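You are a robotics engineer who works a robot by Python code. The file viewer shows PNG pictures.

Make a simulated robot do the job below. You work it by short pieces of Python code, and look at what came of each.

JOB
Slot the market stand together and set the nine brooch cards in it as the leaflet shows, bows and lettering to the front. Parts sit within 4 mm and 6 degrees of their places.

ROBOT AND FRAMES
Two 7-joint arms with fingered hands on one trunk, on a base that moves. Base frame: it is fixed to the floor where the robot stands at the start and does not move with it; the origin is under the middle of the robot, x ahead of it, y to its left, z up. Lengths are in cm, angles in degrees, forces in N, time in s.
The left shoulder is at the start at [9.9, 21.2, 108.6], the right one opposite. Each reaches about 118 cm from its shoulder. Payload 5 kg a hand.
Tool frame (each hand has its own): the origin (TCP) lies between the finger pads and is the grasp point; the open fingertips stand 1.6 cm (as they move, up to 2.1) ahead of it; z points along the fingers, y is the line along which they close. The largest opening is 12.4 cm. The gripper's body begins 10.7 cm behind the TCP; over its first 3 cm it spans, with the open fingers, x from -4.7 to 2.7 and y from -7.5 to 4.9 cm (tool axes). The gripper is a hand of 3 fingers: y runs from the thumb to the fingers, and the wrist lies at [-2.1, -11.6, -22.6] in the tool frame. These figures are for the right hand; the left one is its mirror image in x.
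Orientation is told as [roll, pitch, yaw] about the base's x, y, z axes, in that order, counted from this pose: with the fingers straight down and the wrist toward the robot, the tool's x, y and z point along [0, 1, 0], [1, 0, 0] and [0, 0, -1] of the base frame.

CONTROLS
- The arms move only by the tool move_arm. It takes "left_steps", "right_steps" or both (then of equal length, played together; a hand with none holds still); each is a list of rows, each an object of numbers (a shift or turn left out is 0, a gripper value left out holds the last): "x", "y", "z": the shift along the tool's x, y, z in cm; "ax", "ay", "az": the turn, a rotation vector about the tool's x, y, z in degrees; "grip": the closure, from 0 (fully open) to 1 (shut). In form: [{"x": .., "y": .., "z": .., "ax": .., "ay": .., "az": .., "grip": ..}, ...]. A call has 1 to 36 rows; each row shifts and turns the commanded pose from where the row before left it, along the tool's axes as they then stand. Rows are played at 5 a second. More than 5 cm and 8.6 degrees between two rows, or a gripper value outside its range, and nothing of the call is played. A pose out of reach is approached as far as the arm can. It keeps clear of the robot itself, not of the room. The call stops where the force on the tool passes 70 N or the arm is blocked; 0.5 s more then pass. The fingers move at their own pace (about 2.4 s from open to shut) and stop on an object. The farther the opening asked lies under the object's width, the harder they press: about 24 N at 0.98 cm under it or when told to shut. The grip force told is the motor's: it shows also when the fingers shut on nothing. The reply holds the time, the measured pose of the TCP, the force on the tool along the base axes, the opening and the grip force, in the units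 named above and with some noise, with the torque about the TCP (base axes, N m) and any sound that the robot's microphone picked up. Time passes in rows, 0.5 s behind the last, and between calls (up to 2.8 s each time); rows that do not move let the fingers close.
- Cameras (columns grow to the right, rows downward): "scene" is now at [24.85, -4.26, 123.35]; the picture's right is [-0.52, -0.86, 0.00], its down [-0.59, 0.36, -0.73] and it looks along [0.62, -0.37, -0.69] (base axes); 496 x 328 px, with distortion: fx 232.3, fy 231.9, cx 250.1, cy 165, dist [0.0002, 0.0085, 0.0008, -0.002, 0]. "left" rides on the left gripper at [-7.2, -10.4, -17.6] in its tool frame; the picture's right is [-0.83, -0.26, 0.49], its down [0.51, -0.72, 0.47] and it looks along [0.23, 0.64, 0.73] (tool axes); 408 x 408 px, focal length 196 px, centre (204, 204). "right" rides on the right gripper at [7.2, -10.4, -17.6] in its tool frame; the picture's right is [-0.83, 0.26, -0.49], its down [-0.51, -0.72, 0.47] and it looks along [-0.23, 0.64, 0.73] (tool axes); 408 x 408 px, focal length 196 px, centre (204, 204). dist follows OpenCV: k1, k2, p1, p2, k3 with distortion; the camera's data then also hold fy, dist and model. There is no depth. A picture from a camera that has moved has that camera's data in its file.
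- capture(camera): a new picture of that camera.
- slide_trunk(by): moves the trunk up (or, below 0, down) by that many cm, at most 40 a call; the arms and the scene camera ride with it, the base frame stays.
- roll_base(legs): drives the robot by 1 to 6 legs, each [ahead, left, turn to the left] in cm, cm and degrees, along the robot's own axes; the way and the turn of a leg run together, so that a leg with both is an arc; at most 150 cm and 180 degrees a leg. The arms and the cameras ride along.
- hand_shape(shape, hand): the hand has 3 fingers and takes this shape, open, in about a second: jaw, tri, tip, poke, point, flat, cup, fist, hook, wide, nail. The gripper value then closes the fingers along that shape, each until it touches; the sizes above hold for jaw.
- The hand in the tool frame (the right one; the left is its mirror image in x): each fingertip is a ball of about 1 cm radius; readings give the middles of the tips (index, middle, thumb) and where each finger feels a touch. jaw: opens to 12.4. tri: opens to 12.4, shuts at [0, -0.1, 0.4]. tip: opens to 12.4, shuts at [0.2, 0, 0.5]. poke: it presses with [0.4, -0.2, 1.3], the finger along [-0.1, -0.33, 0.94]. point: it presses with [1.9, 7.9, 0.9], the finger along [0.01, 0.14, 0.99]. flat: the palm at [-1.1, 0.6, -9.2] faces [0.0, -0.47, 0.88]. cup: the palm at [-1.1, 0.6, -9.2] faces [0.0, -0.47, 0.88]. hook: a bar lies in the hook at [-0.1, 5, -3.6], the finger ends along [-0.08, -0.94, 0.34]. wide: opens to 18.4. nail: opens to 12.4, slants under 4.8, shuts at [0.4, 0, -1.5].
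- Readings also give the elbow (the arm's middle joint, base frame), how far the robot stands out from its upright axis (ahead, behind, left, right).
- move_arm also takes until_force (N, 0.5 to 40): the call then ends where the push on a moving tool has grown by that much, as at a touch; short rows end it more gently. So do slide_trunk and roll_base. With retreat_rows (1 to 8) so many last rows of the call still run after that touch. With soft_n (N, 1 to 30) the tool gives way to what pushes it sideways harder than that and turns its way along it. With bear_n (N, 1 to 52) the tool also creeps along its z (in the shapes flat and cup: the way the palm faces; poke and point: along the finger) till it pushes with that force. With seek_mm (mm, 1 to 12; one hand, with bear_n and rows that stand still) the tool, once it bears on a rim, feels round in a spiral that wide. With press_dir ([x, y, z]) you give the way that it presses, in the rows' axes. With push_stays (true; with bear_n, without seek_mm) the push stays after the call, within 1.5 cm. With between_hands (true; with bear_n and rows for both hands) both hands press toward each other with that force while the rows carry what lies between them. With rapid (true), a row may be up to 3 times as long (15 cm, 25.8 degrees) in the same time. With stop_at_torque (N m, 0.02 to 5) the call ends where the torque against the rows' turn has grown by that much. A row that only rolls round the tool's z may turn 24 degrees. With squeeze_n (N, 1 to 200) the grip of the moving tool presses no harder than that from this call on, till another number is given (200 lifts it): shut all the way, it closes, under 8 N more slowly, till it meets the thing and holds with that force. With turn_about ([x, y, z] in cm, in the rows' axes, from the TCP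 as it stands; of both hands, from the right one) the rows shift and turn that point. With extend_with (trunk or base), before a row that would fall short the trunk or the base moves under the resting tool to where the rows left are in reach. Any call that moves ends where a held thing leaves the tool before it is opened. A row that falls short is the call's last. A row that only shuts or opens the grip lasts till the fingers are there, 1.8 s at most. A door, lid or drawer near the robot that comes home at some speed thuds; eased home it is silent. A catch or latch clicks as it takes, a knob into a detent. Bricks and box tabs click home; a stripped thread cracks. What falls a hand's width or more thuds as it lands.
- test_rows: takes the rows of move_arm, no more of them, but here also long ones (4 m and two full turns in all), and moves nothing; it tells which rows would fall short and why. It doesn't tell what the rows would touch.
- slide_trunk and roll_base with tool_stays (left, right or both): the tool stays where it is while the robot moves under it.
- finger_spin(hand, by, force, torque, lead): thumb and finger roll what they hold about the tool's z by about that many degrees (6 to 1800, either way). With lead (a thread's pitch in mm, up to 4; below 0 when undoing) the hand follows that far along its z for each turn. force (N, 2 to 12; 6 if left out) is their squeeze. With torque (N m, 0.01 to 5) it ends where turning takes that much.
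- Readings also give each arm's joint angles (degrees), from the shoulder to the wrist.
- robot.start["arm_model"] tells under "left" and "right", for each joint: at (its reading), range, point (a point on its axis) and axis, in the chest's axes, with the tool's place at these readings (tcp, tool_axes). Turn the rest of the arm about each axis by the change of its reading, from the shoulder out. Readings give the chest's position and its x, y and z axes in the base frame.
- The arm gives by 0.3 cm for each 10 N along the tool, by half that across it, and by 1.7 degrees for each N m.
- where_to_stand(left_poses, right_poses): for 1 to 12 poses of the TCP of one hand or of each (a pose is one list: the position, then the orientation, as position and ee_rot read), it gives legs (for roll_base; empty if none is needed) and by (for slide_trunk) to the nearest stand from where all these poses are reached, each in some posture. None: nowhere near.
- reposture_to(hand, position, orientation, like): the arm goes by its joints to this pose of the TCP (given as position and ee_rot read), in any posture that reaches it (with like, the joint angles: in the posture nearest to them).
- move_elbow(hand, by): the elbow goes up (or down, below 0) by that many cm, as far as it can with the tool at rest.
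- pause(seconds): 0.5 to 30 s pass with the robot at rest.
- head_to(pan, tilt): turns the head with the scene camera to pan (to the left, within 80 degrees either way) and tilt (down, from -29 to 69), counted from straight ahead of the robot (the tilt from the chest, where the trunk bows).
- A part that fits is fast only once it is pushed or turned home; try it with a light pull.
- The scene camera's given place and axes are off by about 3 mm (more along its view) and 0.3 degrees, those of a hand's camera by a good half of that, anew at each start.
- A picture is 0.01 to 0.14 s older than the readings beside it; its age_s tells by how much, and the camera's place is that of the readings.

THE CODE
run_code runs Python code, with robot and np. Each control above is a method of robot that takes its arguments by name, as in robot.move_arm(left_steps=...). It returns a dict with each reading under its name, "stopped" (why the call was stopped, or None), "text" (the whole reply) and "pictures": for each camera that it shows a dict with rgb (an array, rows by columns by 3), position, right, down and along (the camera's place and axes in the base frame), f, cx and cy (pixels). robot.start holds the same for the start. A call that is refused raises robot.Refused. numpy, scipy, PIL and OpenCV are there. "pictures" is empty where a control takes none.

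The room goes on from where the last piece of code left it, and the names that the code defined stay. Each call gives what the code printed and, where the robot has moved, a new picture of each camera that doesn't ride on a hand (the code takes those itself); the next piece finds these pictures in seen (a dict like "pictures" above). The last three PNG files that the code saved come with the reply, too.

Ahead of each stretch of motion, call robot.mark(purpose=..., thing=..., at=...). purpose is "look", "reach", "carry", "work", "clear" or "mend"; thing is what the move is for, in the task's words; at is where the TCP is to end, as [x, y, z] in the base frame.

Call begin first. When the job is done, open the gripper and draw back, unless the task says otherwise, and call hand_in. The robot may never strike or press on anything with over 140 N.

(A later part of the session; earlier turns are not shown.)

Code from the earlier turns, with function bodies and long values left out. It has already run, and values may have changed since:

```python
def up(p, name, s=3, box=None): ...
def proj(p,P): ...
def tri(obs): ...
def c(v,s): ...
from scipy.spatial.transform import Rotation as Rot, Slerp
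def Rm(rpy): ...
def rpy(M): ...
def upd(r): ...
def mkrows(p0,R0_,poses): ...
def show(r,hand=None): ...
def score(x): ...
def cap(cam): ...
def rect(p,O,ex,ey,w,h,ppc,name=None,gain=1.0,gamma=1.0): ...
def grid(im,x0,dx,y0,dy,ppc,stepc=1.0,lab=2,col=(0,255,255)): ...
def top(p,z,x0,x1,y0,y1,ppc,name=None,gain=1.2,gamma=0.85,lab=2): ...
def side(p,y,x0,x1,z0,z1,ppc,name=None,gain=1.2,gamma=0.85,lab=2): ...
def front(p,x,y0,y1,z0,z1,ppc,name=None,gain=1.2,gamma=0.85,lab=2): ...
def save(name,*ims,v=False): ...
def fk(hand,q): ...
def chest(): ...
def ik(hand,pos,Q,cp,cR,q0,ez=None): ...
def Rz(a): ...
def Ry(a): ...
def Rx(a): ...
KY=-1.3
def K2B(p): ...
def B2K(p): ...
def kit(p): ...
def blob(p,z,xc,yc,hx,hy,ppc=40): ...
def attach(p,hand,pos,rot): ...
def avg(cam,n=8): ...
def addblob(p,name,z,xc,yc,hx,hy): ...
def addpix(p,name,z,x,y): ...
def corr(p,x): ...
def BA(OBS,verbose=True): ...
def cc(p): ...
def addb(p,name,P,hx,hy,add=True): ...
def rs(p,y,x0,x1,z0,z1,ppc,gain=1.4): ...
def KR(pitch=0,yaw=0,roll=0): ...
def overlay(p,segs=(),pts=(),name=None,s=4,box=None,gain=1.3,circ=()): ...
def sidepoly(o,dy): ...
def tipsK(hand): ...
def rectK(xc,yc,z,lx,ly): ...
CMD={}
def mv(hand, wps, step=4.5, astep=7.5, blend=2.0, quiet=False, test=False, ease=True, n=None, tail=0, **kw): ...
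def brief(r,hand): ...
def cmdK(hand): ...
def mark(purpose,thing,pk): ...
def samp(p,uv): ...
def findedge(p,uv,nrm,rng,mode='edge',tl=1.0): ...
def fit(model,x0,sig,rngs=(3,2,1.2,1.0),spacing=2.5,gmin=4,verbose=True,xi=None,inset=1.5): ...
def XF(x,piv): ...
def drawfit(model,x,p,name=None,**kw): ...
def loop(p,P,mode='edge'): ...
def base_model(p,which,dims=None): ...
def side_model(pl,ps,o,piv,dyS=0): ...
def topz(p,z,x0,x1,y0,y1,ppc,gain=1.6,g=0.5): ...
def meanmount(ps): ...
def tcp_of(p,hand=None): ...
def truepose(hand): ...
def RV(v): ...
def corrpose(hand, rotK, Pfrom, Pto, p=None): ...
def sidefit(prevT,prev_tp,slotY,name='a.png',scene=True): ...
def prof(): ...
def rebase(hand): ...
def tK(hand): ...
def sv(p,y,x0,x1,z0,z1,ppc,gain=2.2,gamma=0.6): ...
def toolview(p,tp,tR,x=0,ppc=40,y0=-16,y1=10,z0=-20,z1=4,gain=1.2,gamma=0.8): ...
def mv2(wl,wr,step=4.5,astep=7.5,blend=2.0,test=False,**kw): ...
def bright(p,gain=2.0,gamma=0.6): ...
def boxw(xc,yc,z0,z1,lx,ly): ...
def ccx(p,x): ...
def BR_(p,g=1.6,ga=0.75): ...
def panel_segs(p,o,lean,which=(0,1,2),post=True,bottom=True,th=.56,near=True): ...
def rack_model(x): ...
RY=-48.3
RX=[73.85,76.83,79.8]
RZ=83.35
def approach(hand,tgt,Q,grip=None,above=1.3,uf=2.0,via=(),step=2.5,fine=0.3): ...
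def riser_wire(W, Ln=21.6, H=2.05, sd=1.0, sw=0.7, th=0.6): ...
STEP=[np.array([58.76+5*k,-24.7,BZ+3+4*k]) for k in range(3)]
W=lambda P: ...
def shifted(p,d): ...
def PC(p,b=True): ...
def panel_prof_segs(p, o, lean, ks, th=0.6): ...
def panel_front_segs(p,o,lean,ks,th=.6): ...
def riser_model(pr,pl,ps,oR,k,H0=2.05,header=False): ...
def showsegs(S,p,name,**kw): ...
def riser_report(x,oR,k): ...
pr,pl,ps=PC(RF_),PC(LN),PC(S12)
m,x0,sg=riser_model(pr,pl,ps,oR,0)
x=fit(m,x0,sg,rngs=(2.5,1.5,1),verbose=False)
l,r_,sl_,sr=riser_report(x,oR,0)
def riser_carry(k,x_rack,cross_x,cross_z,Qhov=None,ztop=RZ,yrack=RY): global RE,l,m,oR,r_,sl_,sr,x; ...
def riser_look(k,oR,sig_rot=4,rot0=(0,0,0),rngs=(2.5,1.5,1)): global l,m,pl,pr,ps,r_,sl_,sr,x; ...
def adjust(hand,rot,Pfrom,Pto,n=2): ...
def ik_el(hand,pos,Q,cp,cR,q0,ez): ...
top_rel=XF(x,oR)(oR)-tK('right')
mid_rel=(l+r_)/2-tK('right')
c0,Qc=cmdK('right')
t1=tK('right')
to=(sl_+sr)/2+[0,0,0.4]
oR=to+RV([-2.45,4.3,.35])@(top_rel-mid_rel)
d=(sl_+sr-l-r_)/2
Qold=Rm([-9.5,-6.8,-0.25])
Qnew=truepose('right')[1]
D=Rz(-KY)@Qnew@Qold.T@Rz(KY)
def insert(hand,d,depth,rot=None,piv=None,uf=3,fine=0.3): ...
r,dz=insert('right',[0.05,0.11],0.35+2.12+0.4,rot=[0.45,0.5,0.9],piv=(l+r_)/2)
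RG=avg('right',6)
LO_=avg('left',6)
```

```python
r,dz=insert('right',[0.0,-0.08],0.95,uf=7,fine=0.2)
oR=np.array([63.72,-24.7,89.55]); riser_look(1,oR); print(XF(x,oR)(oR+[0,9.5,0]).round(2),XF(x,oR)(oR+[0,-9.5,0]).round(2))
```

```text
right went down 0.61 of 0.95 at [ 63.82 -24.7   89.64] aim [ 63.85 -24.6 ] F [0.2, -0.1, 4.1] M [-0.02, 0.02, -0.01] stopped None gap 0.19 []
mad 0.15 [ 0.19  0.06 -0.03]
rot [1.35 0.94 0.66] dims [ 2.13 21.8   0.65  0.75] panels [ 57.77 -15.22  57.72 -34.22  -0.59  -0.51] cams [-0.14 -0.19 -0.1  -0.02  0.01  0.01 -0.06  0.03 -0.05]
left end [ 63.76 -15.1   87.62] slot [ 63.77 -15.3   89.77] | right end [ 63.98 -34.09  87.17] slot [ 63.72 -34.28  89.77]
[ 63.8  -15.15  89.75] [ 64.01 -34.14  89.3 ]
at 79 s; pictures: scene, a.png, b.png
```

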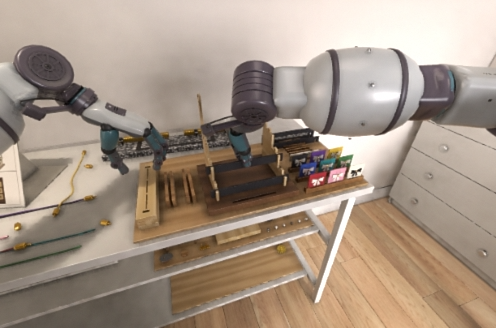

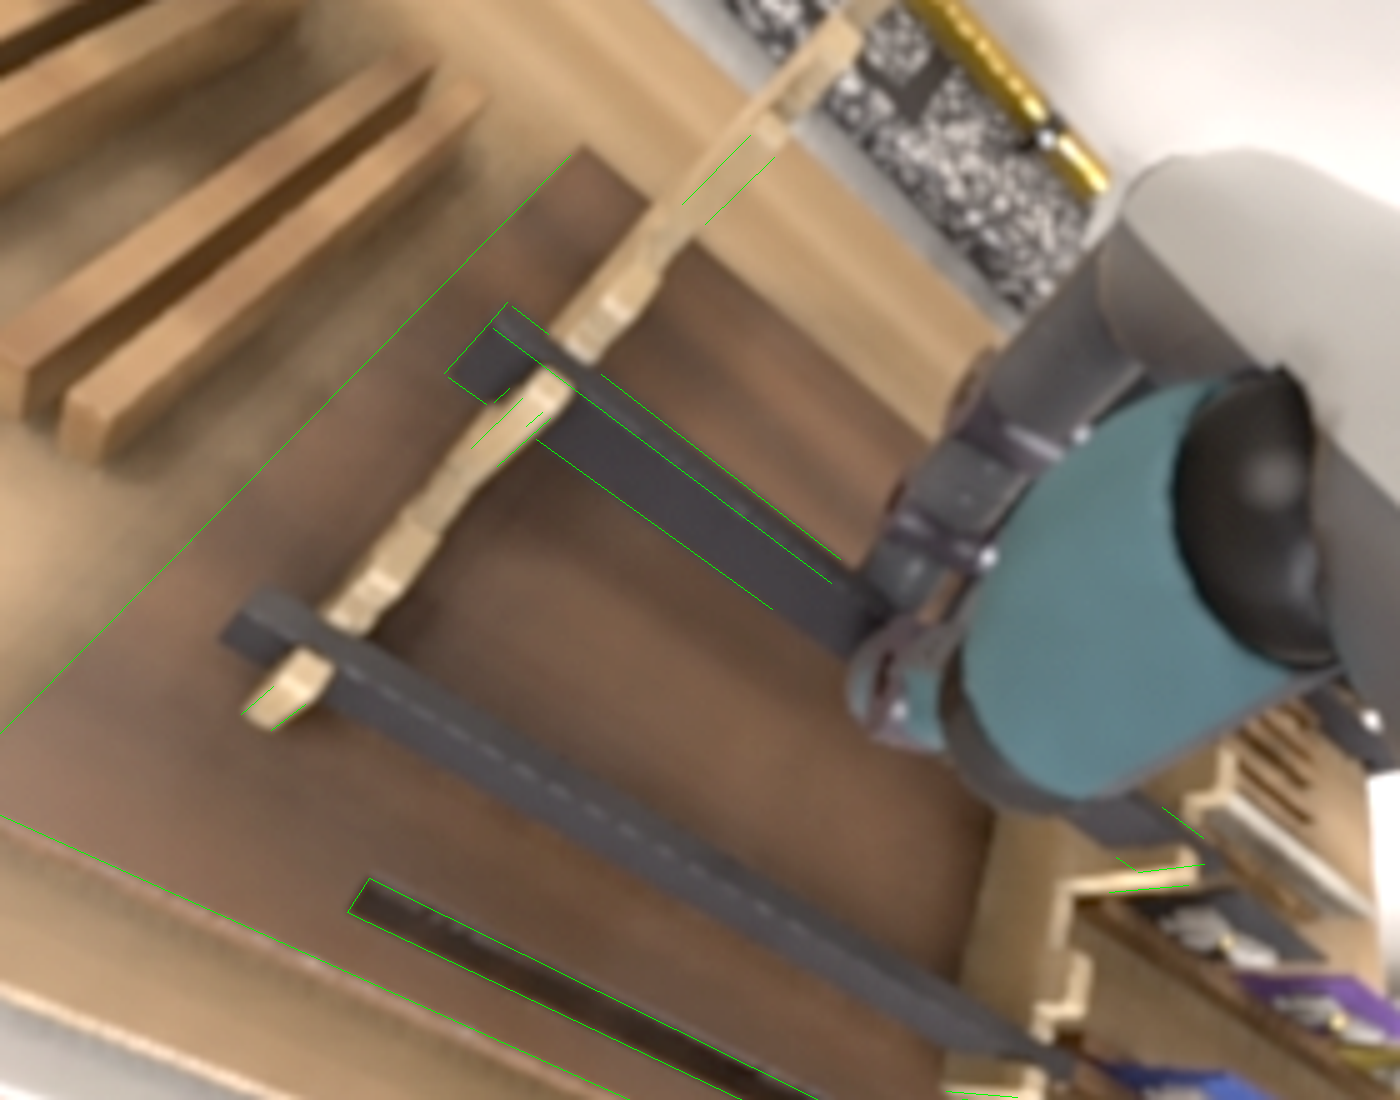

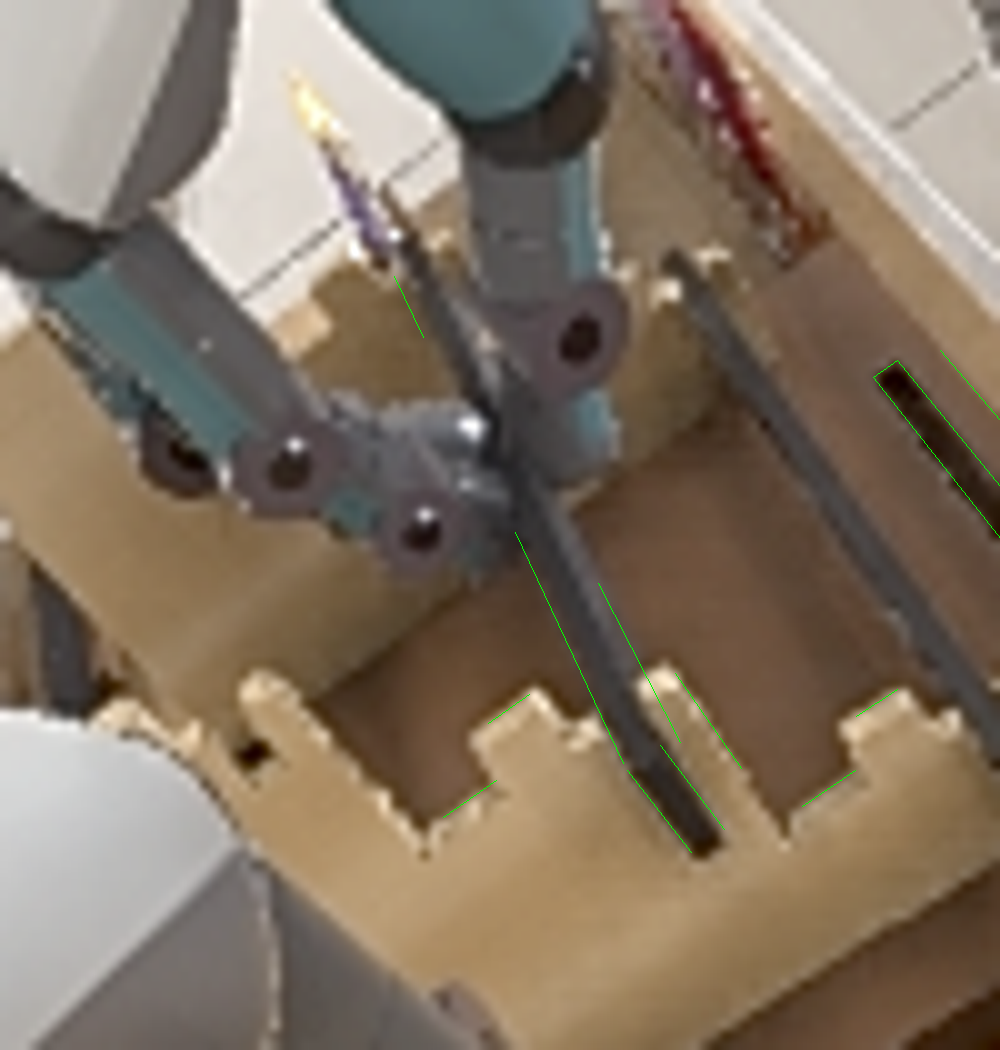

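```python
rebase('right'); c0,Qc=cmdK('right'); mark('clear','riser',(62.5,-26,97.5))
r=upd(robot.move_arm(right_steps=[{'grip':0.92}]))
r=mv('right',[(c0+[0,0,3.5],Qc),(np.array([62.5,-26,97.5]),KR(-3,0,-3))],step=3.5,quiet=True)
r=upd(robot.hand_shape(shape='tip',hand='right')); print(r['right_fingertips'])
QR=KR(-4,0); g=np.array([RX[2],RY,83.4]); mark('reach','riser',g)
rebase('right')
r=mv('right',[(np.array([62.5,-38,97.5]),QR,0.925),(np.array([68,-46,95]),QR,0.925),(g+[-0.3,0,5.0],QR,0.925)],step=3.0,tail=1)
print(r['right_fingertips'],r['right_joint angles'])
RH=avg('right',8); LP=avg('left',8); S13=avg('scene',8)
up(BR_(RH),'a.png',5,(60,100,330,340)); 
tp_,Q_=tcp_of(RH)
save('b.png',toolview(LP,tp_,Q_,0,50,-8,9,-12,3,1.6,0.7),toolview(S13,tp_,Q_,0,50,-8,9,-12,3,1.4,0.7)); print(Q_.T@(LP['position']-tp_),Q_.T@(S13['position']-tp_))
```

```text
[[-0.05, 7.03, 0.32], [-1.25, -0.51, -5.34], [-0.02, -7.09, 0.27]]
right K [ 79.79 -48.4   88.28] rot [-0.3, -4.1, -1.2] F [0.0, 0.0, -0.5] M [0.02, 0.0, 0.05] gap 0.84 gf 0.1 t 86.5 stop None []
[[0.33, 1.42, 0.48], [-1.22, -0.32, -5.7], [-0.05, -1.6, 0.42]] [-49.0, 119.8, 83.7, 85.0, 71.2, -52.3, 33.4]
[ 60.63264602 -17.52688098 -21.26575917] [ 39.41019461 -63.73759818 -41.42857326]
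at 87 s; pictures: scene, a.png, b.png
```

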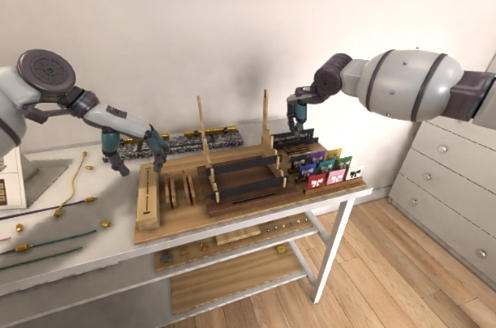

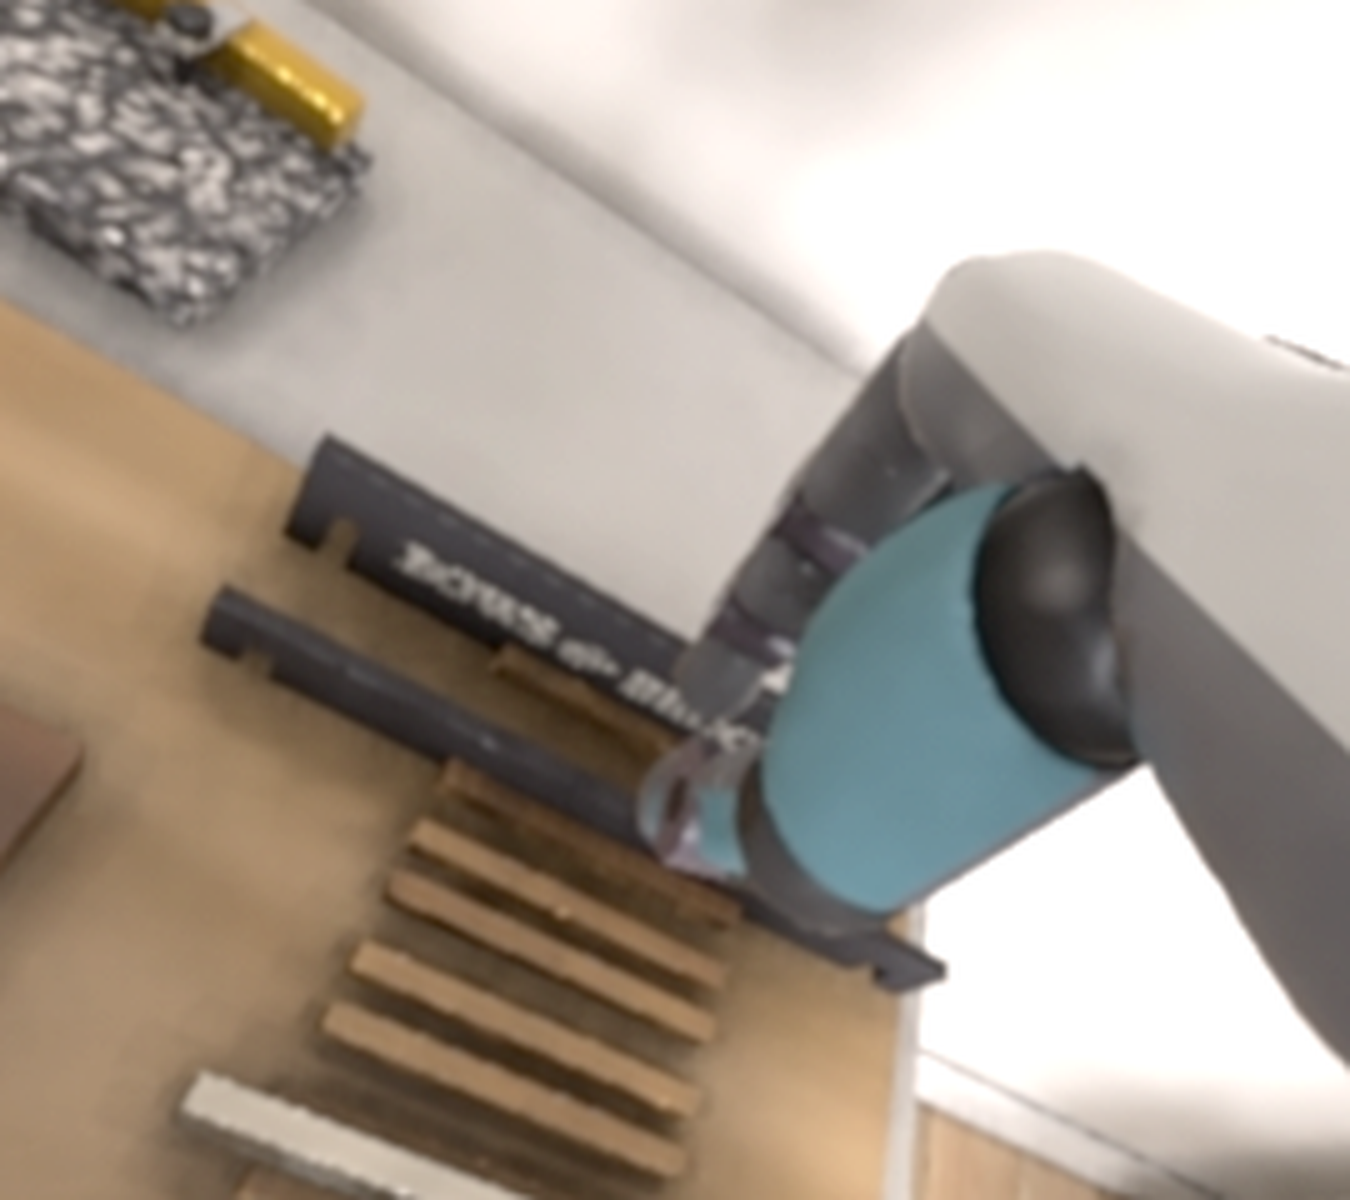

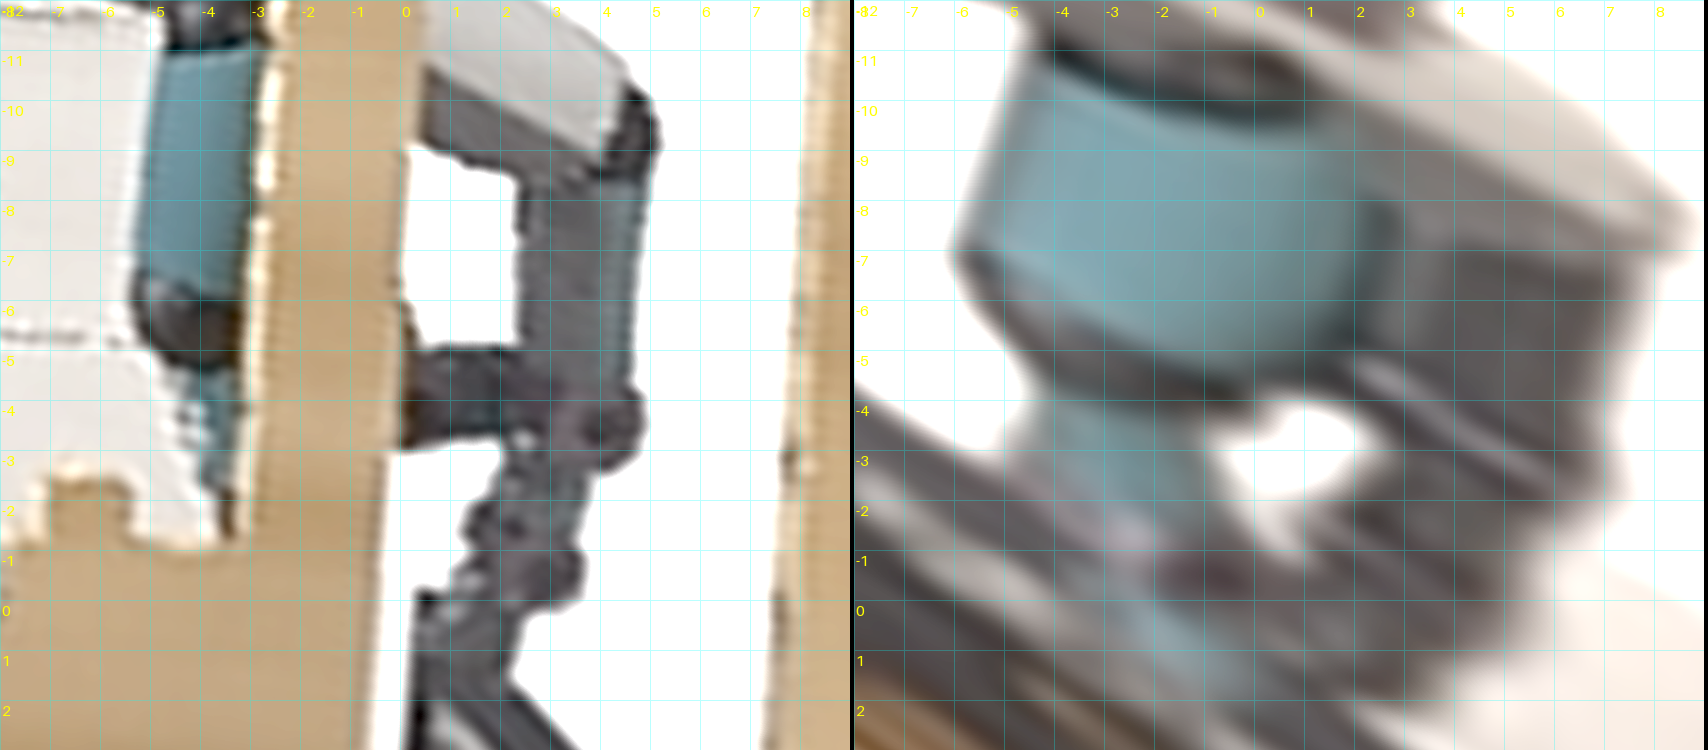

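```python
QR=Rz(-7)@KR(-5.5,0); g=np.array([RX[2]+0.02,RY-0.15,83.42]); mark('reach','riser',g)
r=approach('right',g,QR,0.95,above=2.6,fine=0.4)
if tK('right')[2]<83.62:
    r=upd(robot.move_arm(right_steps=[{'grip':1.0},{}])); brief(r,'right'); print(r['right_fingertips'])
RI=avg('right',8); overlay(PC(RI),riser_wire(lambda P:P+[RX[2],RY,RZ],21.8,2.12),name='a.png',s=6,box=(60,140,300,340),gain=1);
```

```text
err above [ 0.01 -0.17  0.01]
right K [ 79.64 -48.42  83.32] rot [0.0, -5.3, -8.1] F [1.2, -0.2, 0.5] M [0.0, -0.06, 0.0] gap 0.52 gf 0.0 t 89.4 stop None ['right_touch: [-, -, [0.52, -1.86, 1.34]]']
at [ 79.62 -48.54  83.32] wanted [ 79.82 -48.45  83.42] [[0.33, 1.31, 0.64], [-1.22, -0.32, -5.7], [-0.01, -1.31, 0.32]]
right K [ 79.68 -48.42  83.27] rot [0.0, -5.3, -8.1] F [1.9, -0.3, 0.2] M [-0.01, -0.05, -0.05] gap 0.02 gf 24.0 t 90.6 stop None ['right_touch: [[0.27, 0.39, 0.48], -, [0.16, -0.18, 0.39]]']
[[0.38, 0.97, 0.53], [-1.33, -0.58, -6.12], [0.01, -1.03, 0.27]]
at 91 s; pictures: scene, a.png
```

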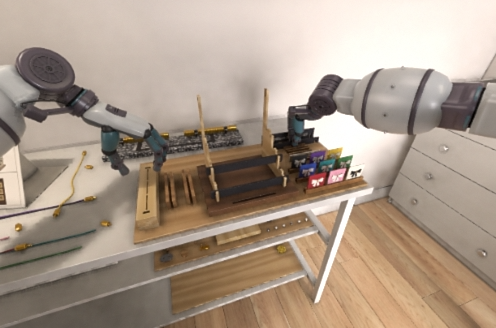

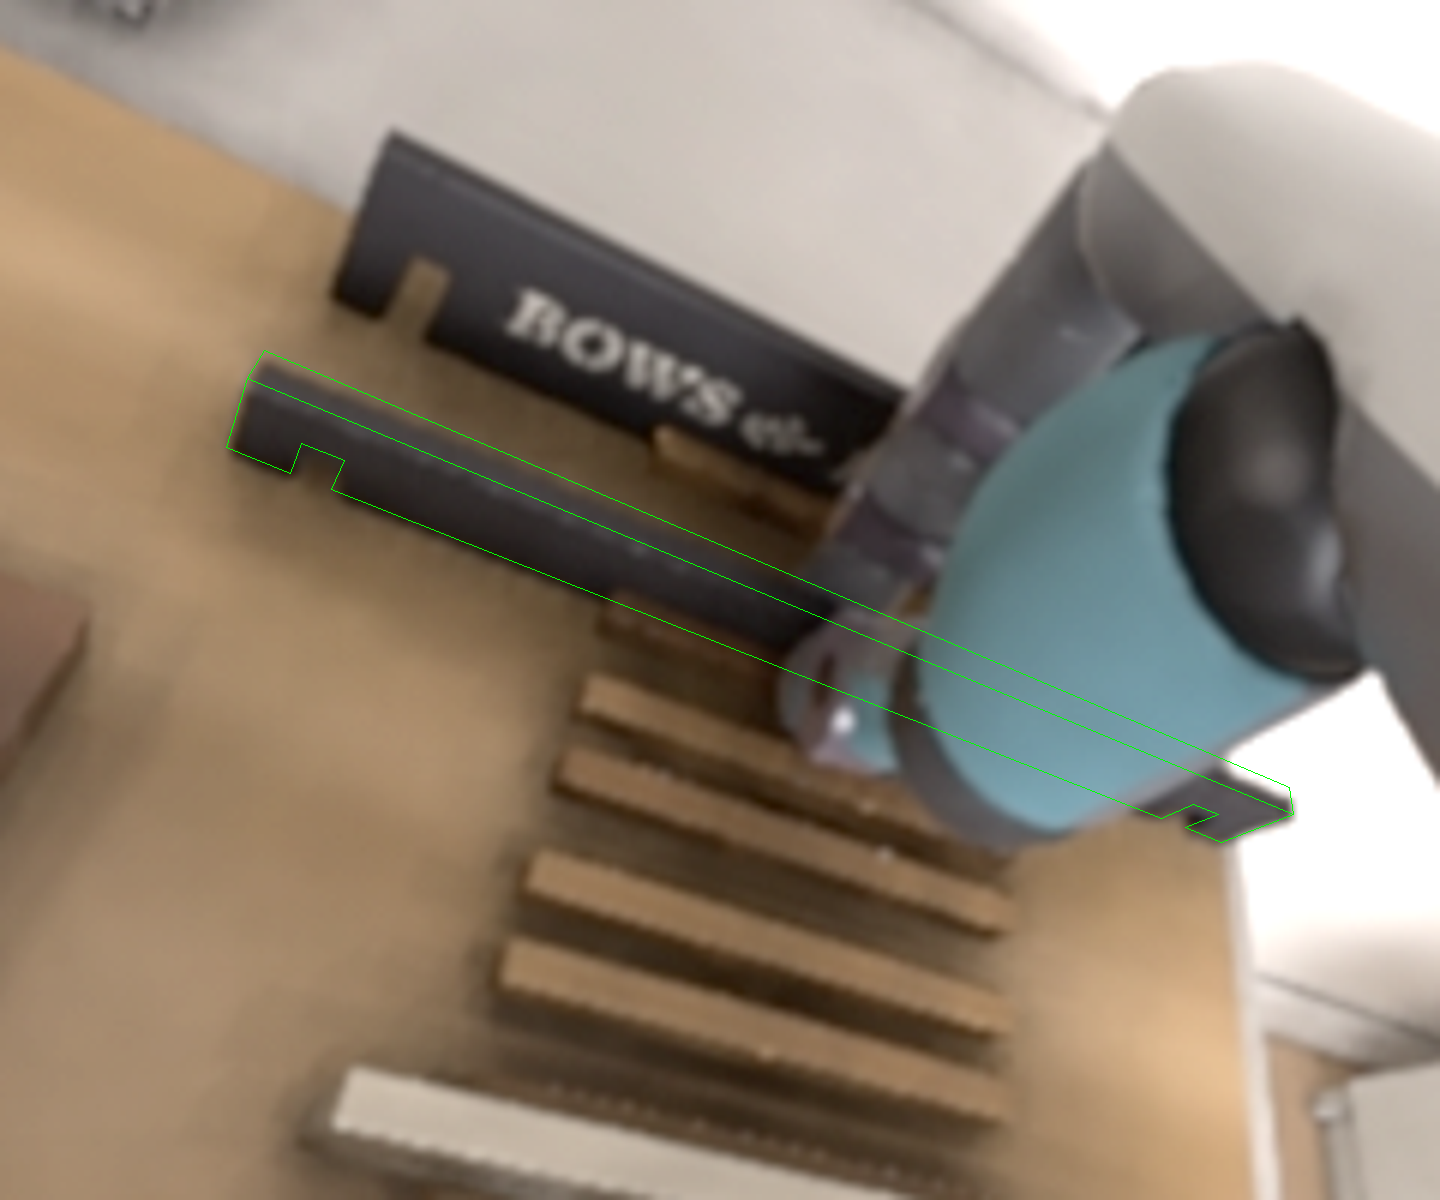

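```python
rebase('right'); g0,Qg=cmdK('right'); offR=g0-np.array([RX[2],RY,RZ]); tRI=tcp_of(RI)
mark('carry','riser',STEP[2]+offR)
r=mv('right',[(g0+[0,0,4.5],Qg),(np.array([66,-47.5,98]),Qg)],step=3.0,blend=2.0)
RJ=avg('right',8); S14=avg('scene',8); LQ=avg('left',8); oR=tK('right')-offR
def held_model(pr,ps,oR,H=2.12,pl=None):
    def m(x):
        T=XF(x,oR); h=.325; e=10.9; W=lambda *q:T(oR+np.array(q)); a=pr
        S=[(a,W(h,e-.1,0),W(h,2.5,0)),(a,W(-h,e-.1,0),W(-h,2.5,0)),(a,W(-h,8.8,-H),W(-h,2.5,-H)),(a,W(-h,e-.1,-H),W(-h,9.95,-H)),(a,W(-h,e,0),W(-h,e,-H)),(a,W(-h,e,0),W(h,e,0))]
        S+=[(a,W(-h,-e,0),W(-h,-e,-H)),(a,W(-h,-e+.1,-H),W(-h,-9.95,-H)),(a,W(h,-e+.1,0),W(h,-9,0))]
        if ps is not None: S+=[(ps,W(-h,8.5,-H),W(-h,1.5,-H)),(ps,W(-h,-8.2,-H),W(-h,-1.5,-H)),(ps,W(-h,e,0),W(-h,e,-H)),(ps,W(-h,-e,0),W(-h,-e,-H)),(ps,W(h,10,0),W(h,3.5,0)),(ps,W(h,-10,0),W(h,-4,0))]
        if pl is not None: S+=[(pl,W(h,e,0),W(h,4,0)),(pl,W(h,e,0),W(h,e,-H)),(pl,W(-h,e,-H),W(-h,4,-H))]
        return S
    return m
pr,ps=PC(RJ),PC(S14); mh=held_model(pr,ps,oR)
xh=fit(mh,np.zeros(6),[.15,.15,.15,3,5,4],rngs=(6,4,2,1))
showsegs(mh(xh),pr,'a.png',s=5,box=(20,120,300,340)); u=proj(ps,oR)[0].astype(int); showsegs(mh(xh),ps,'b.png',s=10,box=(u[0]-55,u[1]-35,u[0]+55,u[1]+35));
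```

```text
right K [ 65.96 -47.48  97.93] rot [0.1, -5.6, -8.0] F [-0.4, -0.5, -1.2] M [-0.01, 0.03, -0.01] gap 0.15 gf 24.5 t 93.0 stop None ['right_touch: [[0.34, 0.34, 0.41], -, [0.22, -0.22, 0.4]]']
n 55 mad px 0.14 x [ 0.05  0.01  0.11 -4.17 -5.31 -1.45] sd [0.06 0.05 0.08 0.86 0.92 0.59]
at 93 s; pictures: scene, a.png, b.png
```

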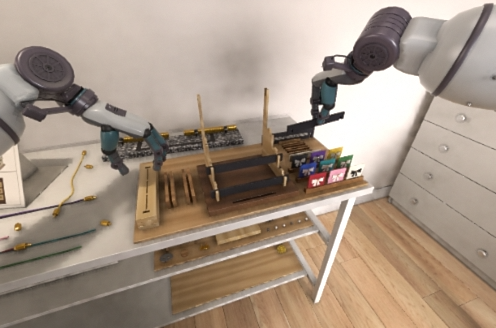

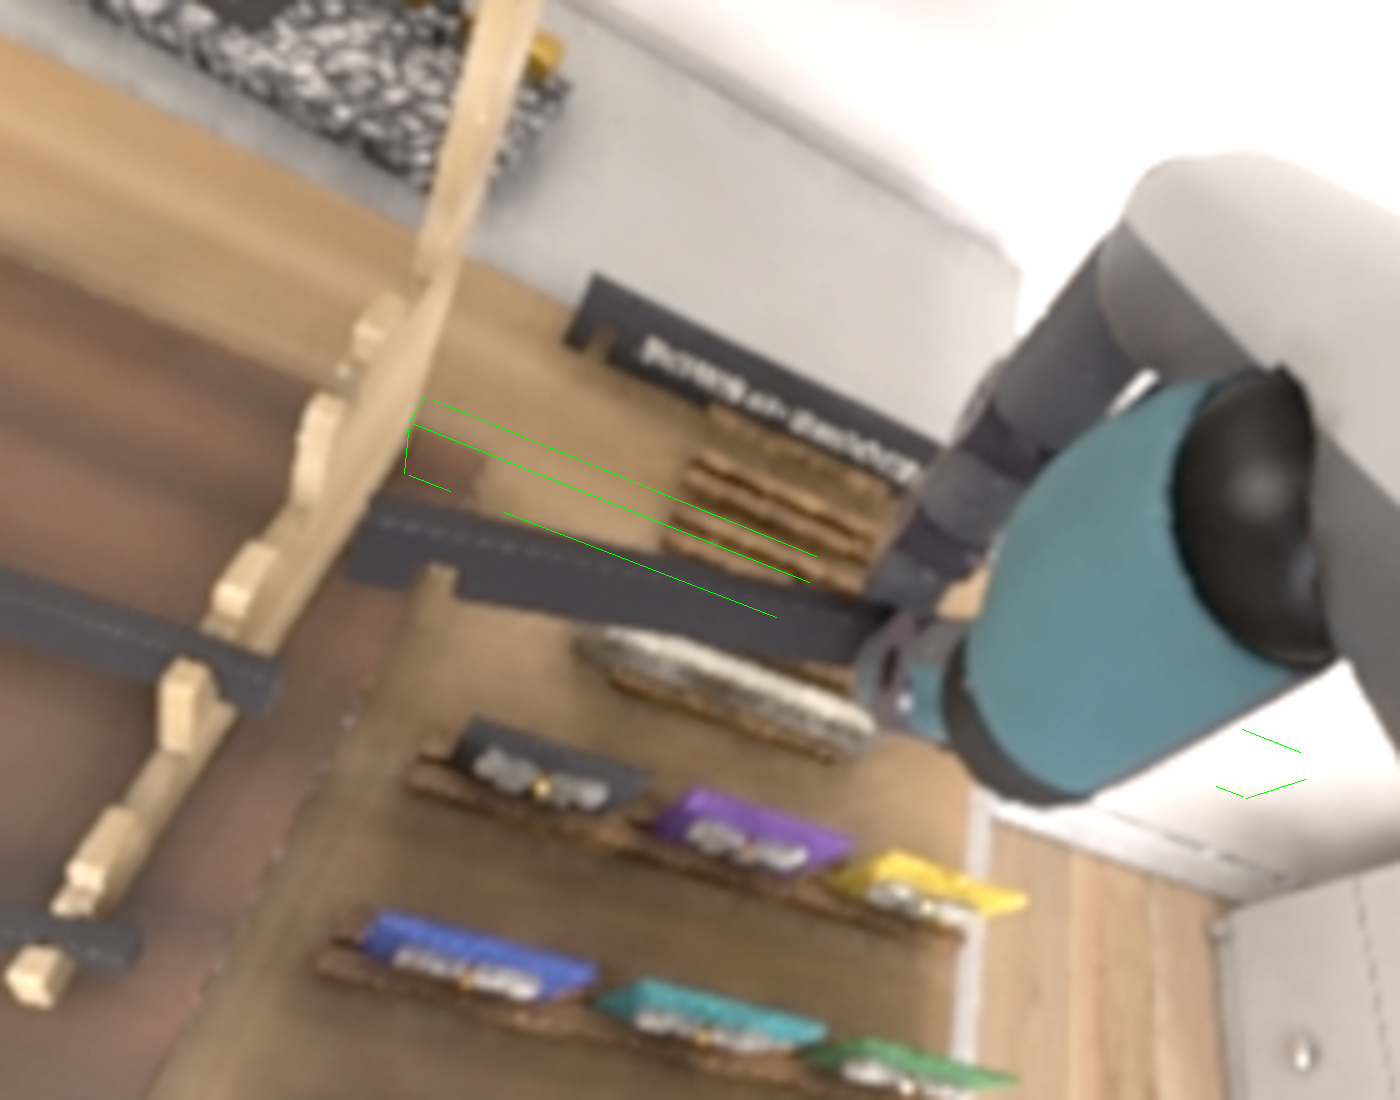

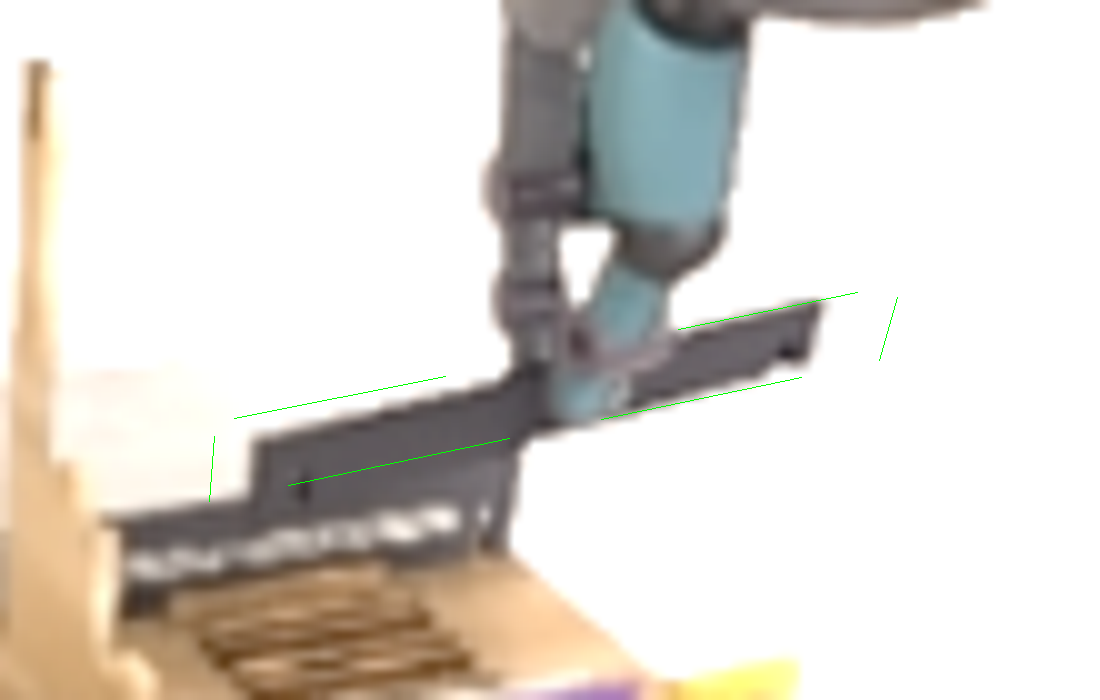

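```python
A_,e_=tri([(pr,c(372,5)+20,c(520,5)+120),(ps,c(253,10)+u[0]-55,c(443,10)+u[1]-35)]); print(A_,e_,oR, np.linalg.norm(A_-oR))
v=A_-oR; yaw=-np.degrees(np.arctan2(v[0]+.3,v[1])); roll=np.degrees(np.arcsin(v[2]/np.linalg.norm(v))); print(yaw,roll)
xh=fit(mh,[0,0,0,roll,0,yaw],[.15,.15,.15,3,6,4],rngs=(4,2,1))
showsegs(mh(xh),pr,'a.png',s=5,box=(20,120,300,340)); showsegs(mh(xh),ps,'b.png',s=10,box=(u[0]-55,u[1]-35,u[0]+55,u[1]+35));
print(r['right_fingertips'])
```

```text
[ 63.71 -36.6   97.94] [0.26, 0.26] [ 65.98573989 -47.24326292  97.99627368] 10.883988442811475
10.516277314654763 -0.2962387164462854
n 96 mad px 0.12 x [-0.21 -0.02 -0.03  0.35  0.83 11.28] sd [0.03 0.02 0.04 0.37 0.49 0.16]
[[0.48, 0.92, 0.42], [-1.31, -0.24, -7.04], [0.01, -1.03, 0.27]]
at 93 s; pictures: a.png, b.png
```

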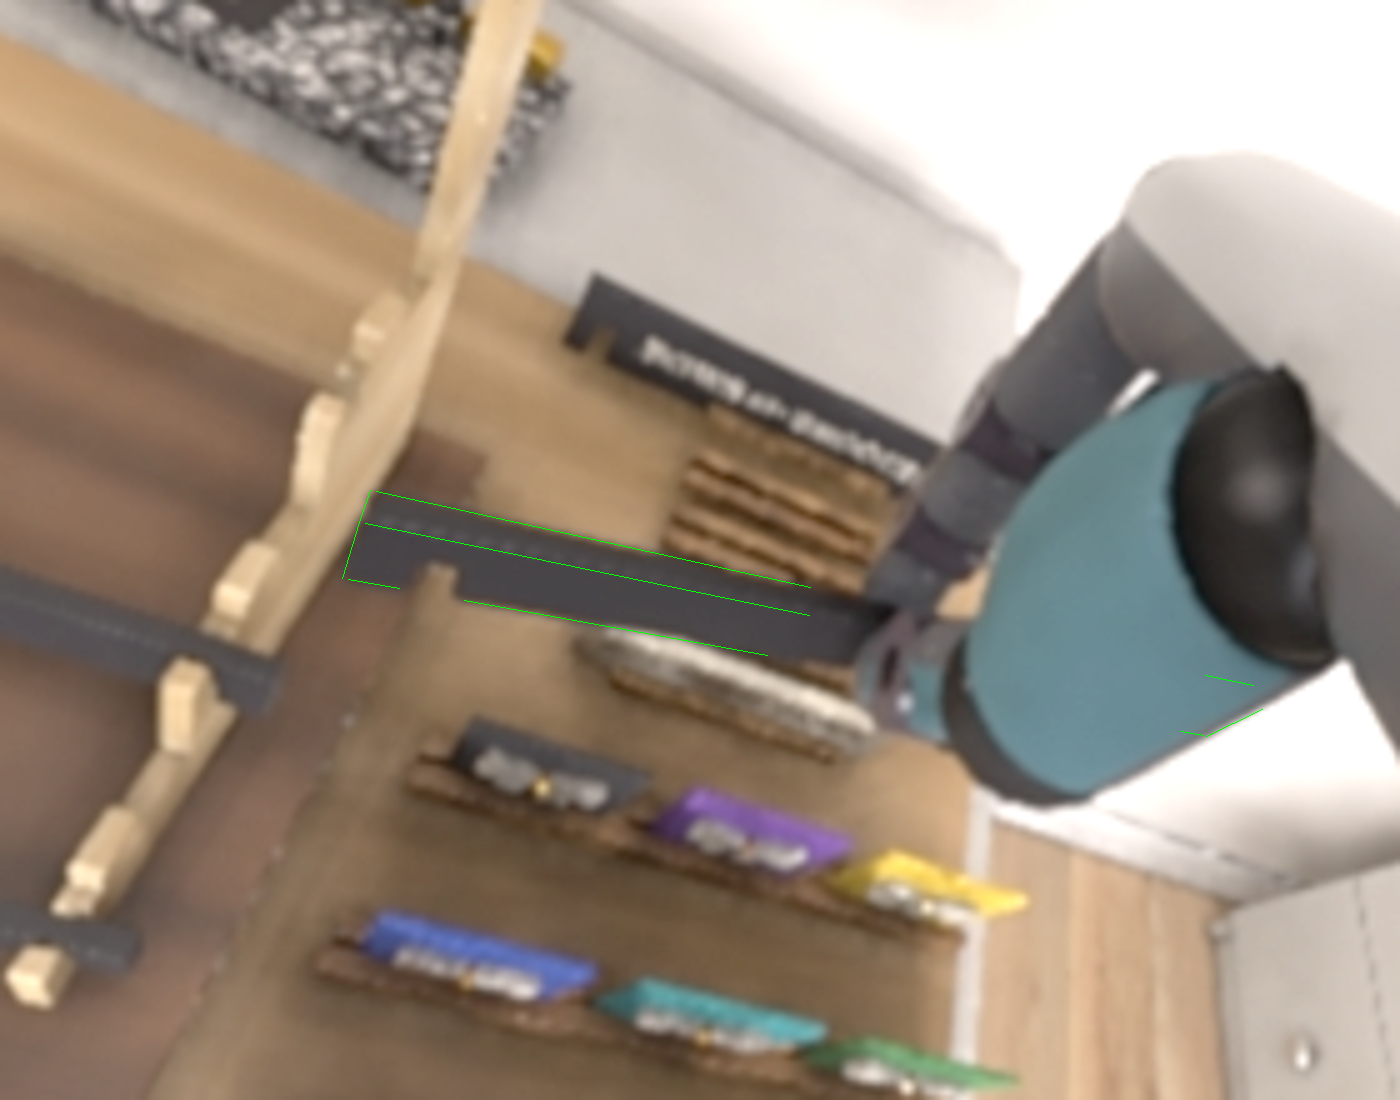

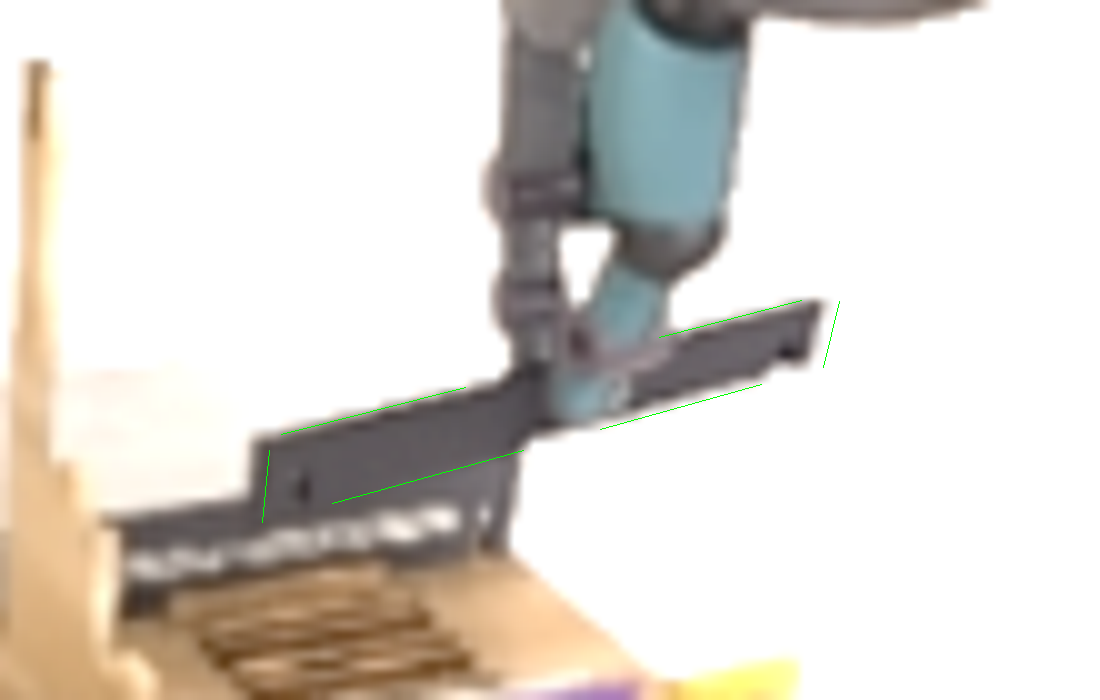

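```python
rebase('right'); c0,Qc=cmdK('right'); top0=XF(xh,oR)(oR); Rr=RV([-0.3,-0.5,-11.2]); Qh=Rz(KY)@Rr@Rz(-KY)@Qc; offR=Rr@(c0-top0)
hov=STEP[2]+offR+[0,0,2.7]
mark('carry','riser',STEP[2]+offR)
r=mv('right',[(np.array([65,-40,98.8]),Qh),(np.array([65.5,-29,98.8]),Qh),(hov+[-0.2,0,1.6],Qh),(hov,Qh)],step=3.0,blend=1.5); print(r['right_joint angles'])
oR=tK('right')-offR; riser_look(2,oR,rngs=(4,2.5,1.5,1))
d=(sl_+sr-l-r_)/2; print(d)
```

```text
right K [ 68.76 -24.83  96.52] rot [-0.3, -6.2, -19.2] F [-0.2, -0.4, 0.0] M [0.02, 0.01, -0.05] gap 0.12 gf 24.2 t 95.7 stop None ['right_touch: [[0.18, 0.32, 0.51], -, [0.16, -0.29, 0.36]]']
[-36.4, 131.4, 79.3, 111.0, 58.6, -82.4, 84.1]
mad 0.15 [-0.06  0.03 -0.08]
rot [ 4.82 -0.87 -0.59] dims [ 2.13 21.8   0.66  0.71] panels [ 57.77 -15.21  57.72 -34.2   -0.29  -0.16] cams [-0.07 -0.13 -0.06  0.17  0.09  0.14 -0.02 -0.01 -0.09]
left end [ 68.89 -15.01  95.31] slot [ 68.77 -15.27  93.77] | right end [ 68.7  -33.95  93.71] slot [ 68.72 -34.23  93.77]
[-0.05050041 -0.27060707 -0.74007706]
at 96 s; pictures: scene, a.png, b.png
```

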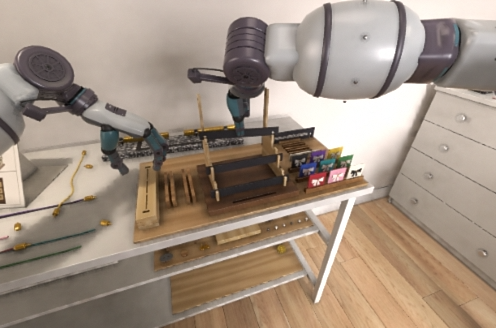

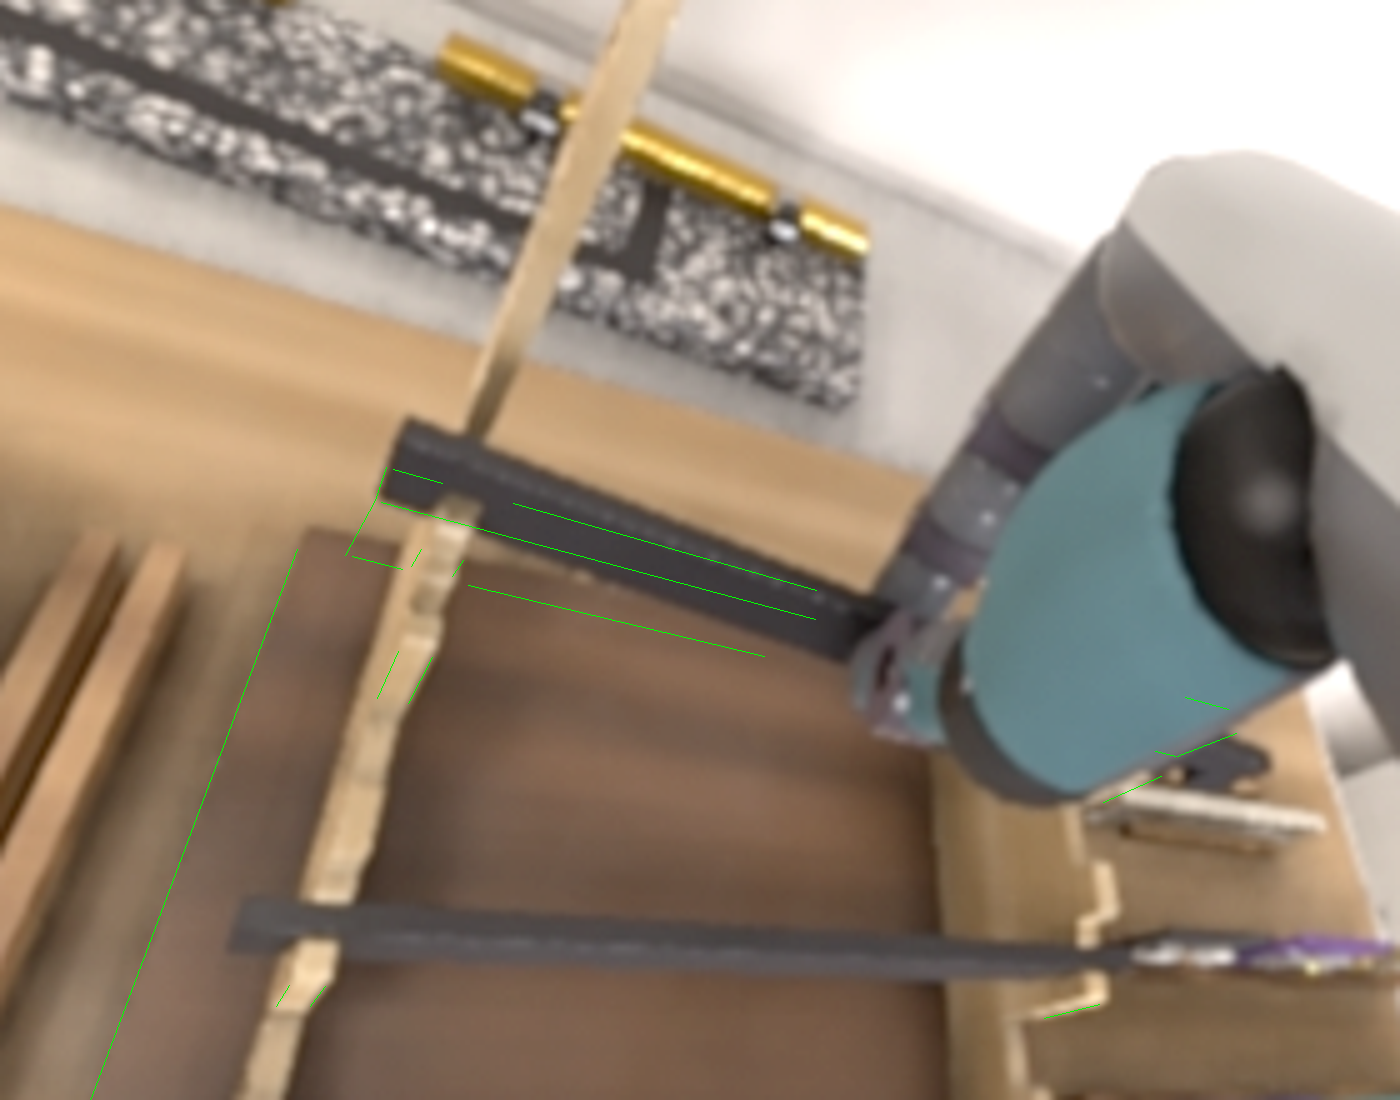

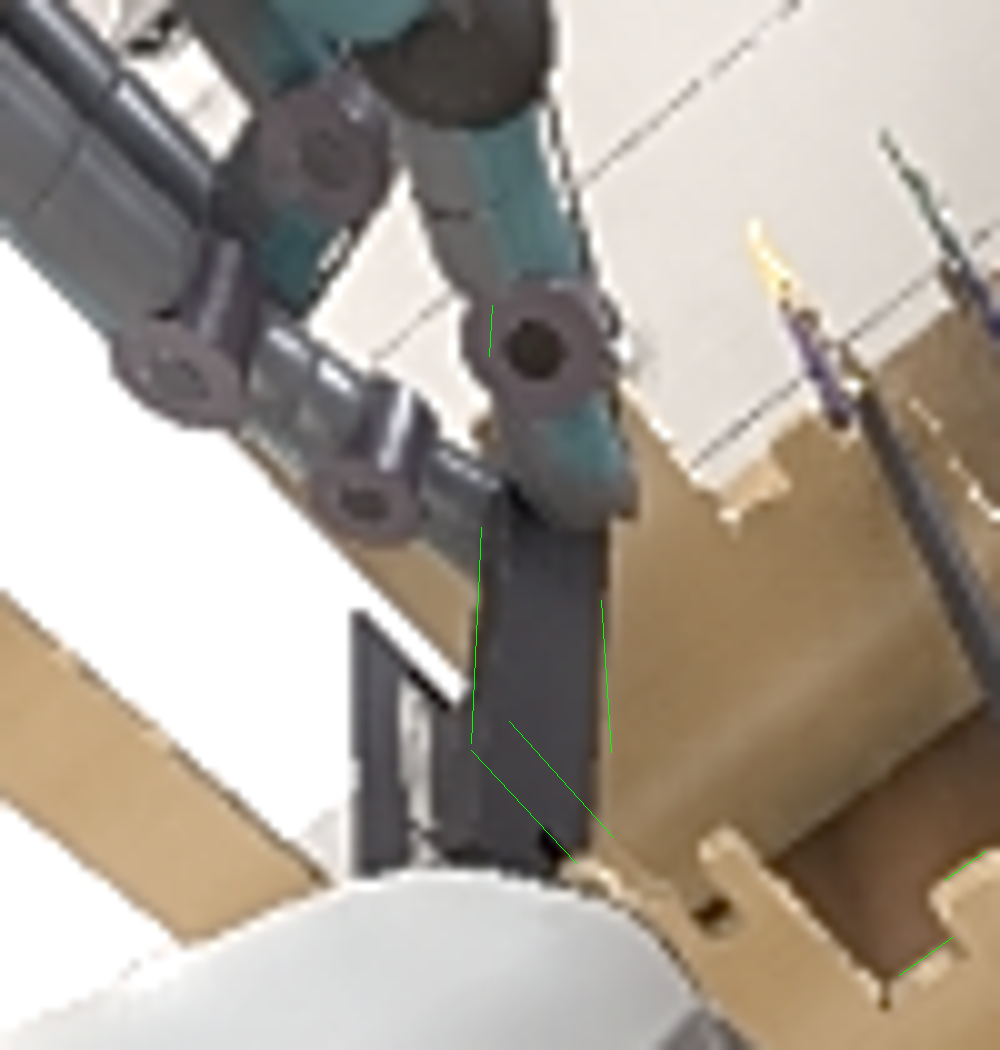

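```python
u=proj(ps,oR)[0].astype(int); bx=(u[0]-55,u[1]-35,u[0]+55,u[1]+35); print(bx)
best=None
for yaw in (-10,-8,-6,-4):
    for roll in (-2,1,4):
        mh=held_model(pr,ps,oR); xx=fit(mh,[0,0,0,roll,0,yaw],[.2,.2,.15,3,6,4],rngs=(3,2,1),verbose=False); sc=(np.abs(fit.e)<0.5).sum()
        if best is None or sc>best[0]: best=(sc,xx)
xh=best[1]; print(best); T=XF(xh,oR); print(T(oR+[0,9.5,-2.12]).round(2),T(oR+[0,-9.5,-2.12]).round(2))
showsegs(mh(xh),pr,'a.png',s=5,box=(20,120,300,340)); showsegs(mh(xh),ps,'b.png',s=12,box=bx);
```

```text
(np.int64(184), np.int64(93), np.int64(294), np.int64(163))
(np.int64(138), array([ 0.10454438, -0.04441674, -0.26049327,  0.76419965, -0.84677374, -8.66301839]))
[ 70.39 -15.32  94.47] [ 67.53 -34.1   94.19]
at 96 s; pictures: a.png, b.png
```

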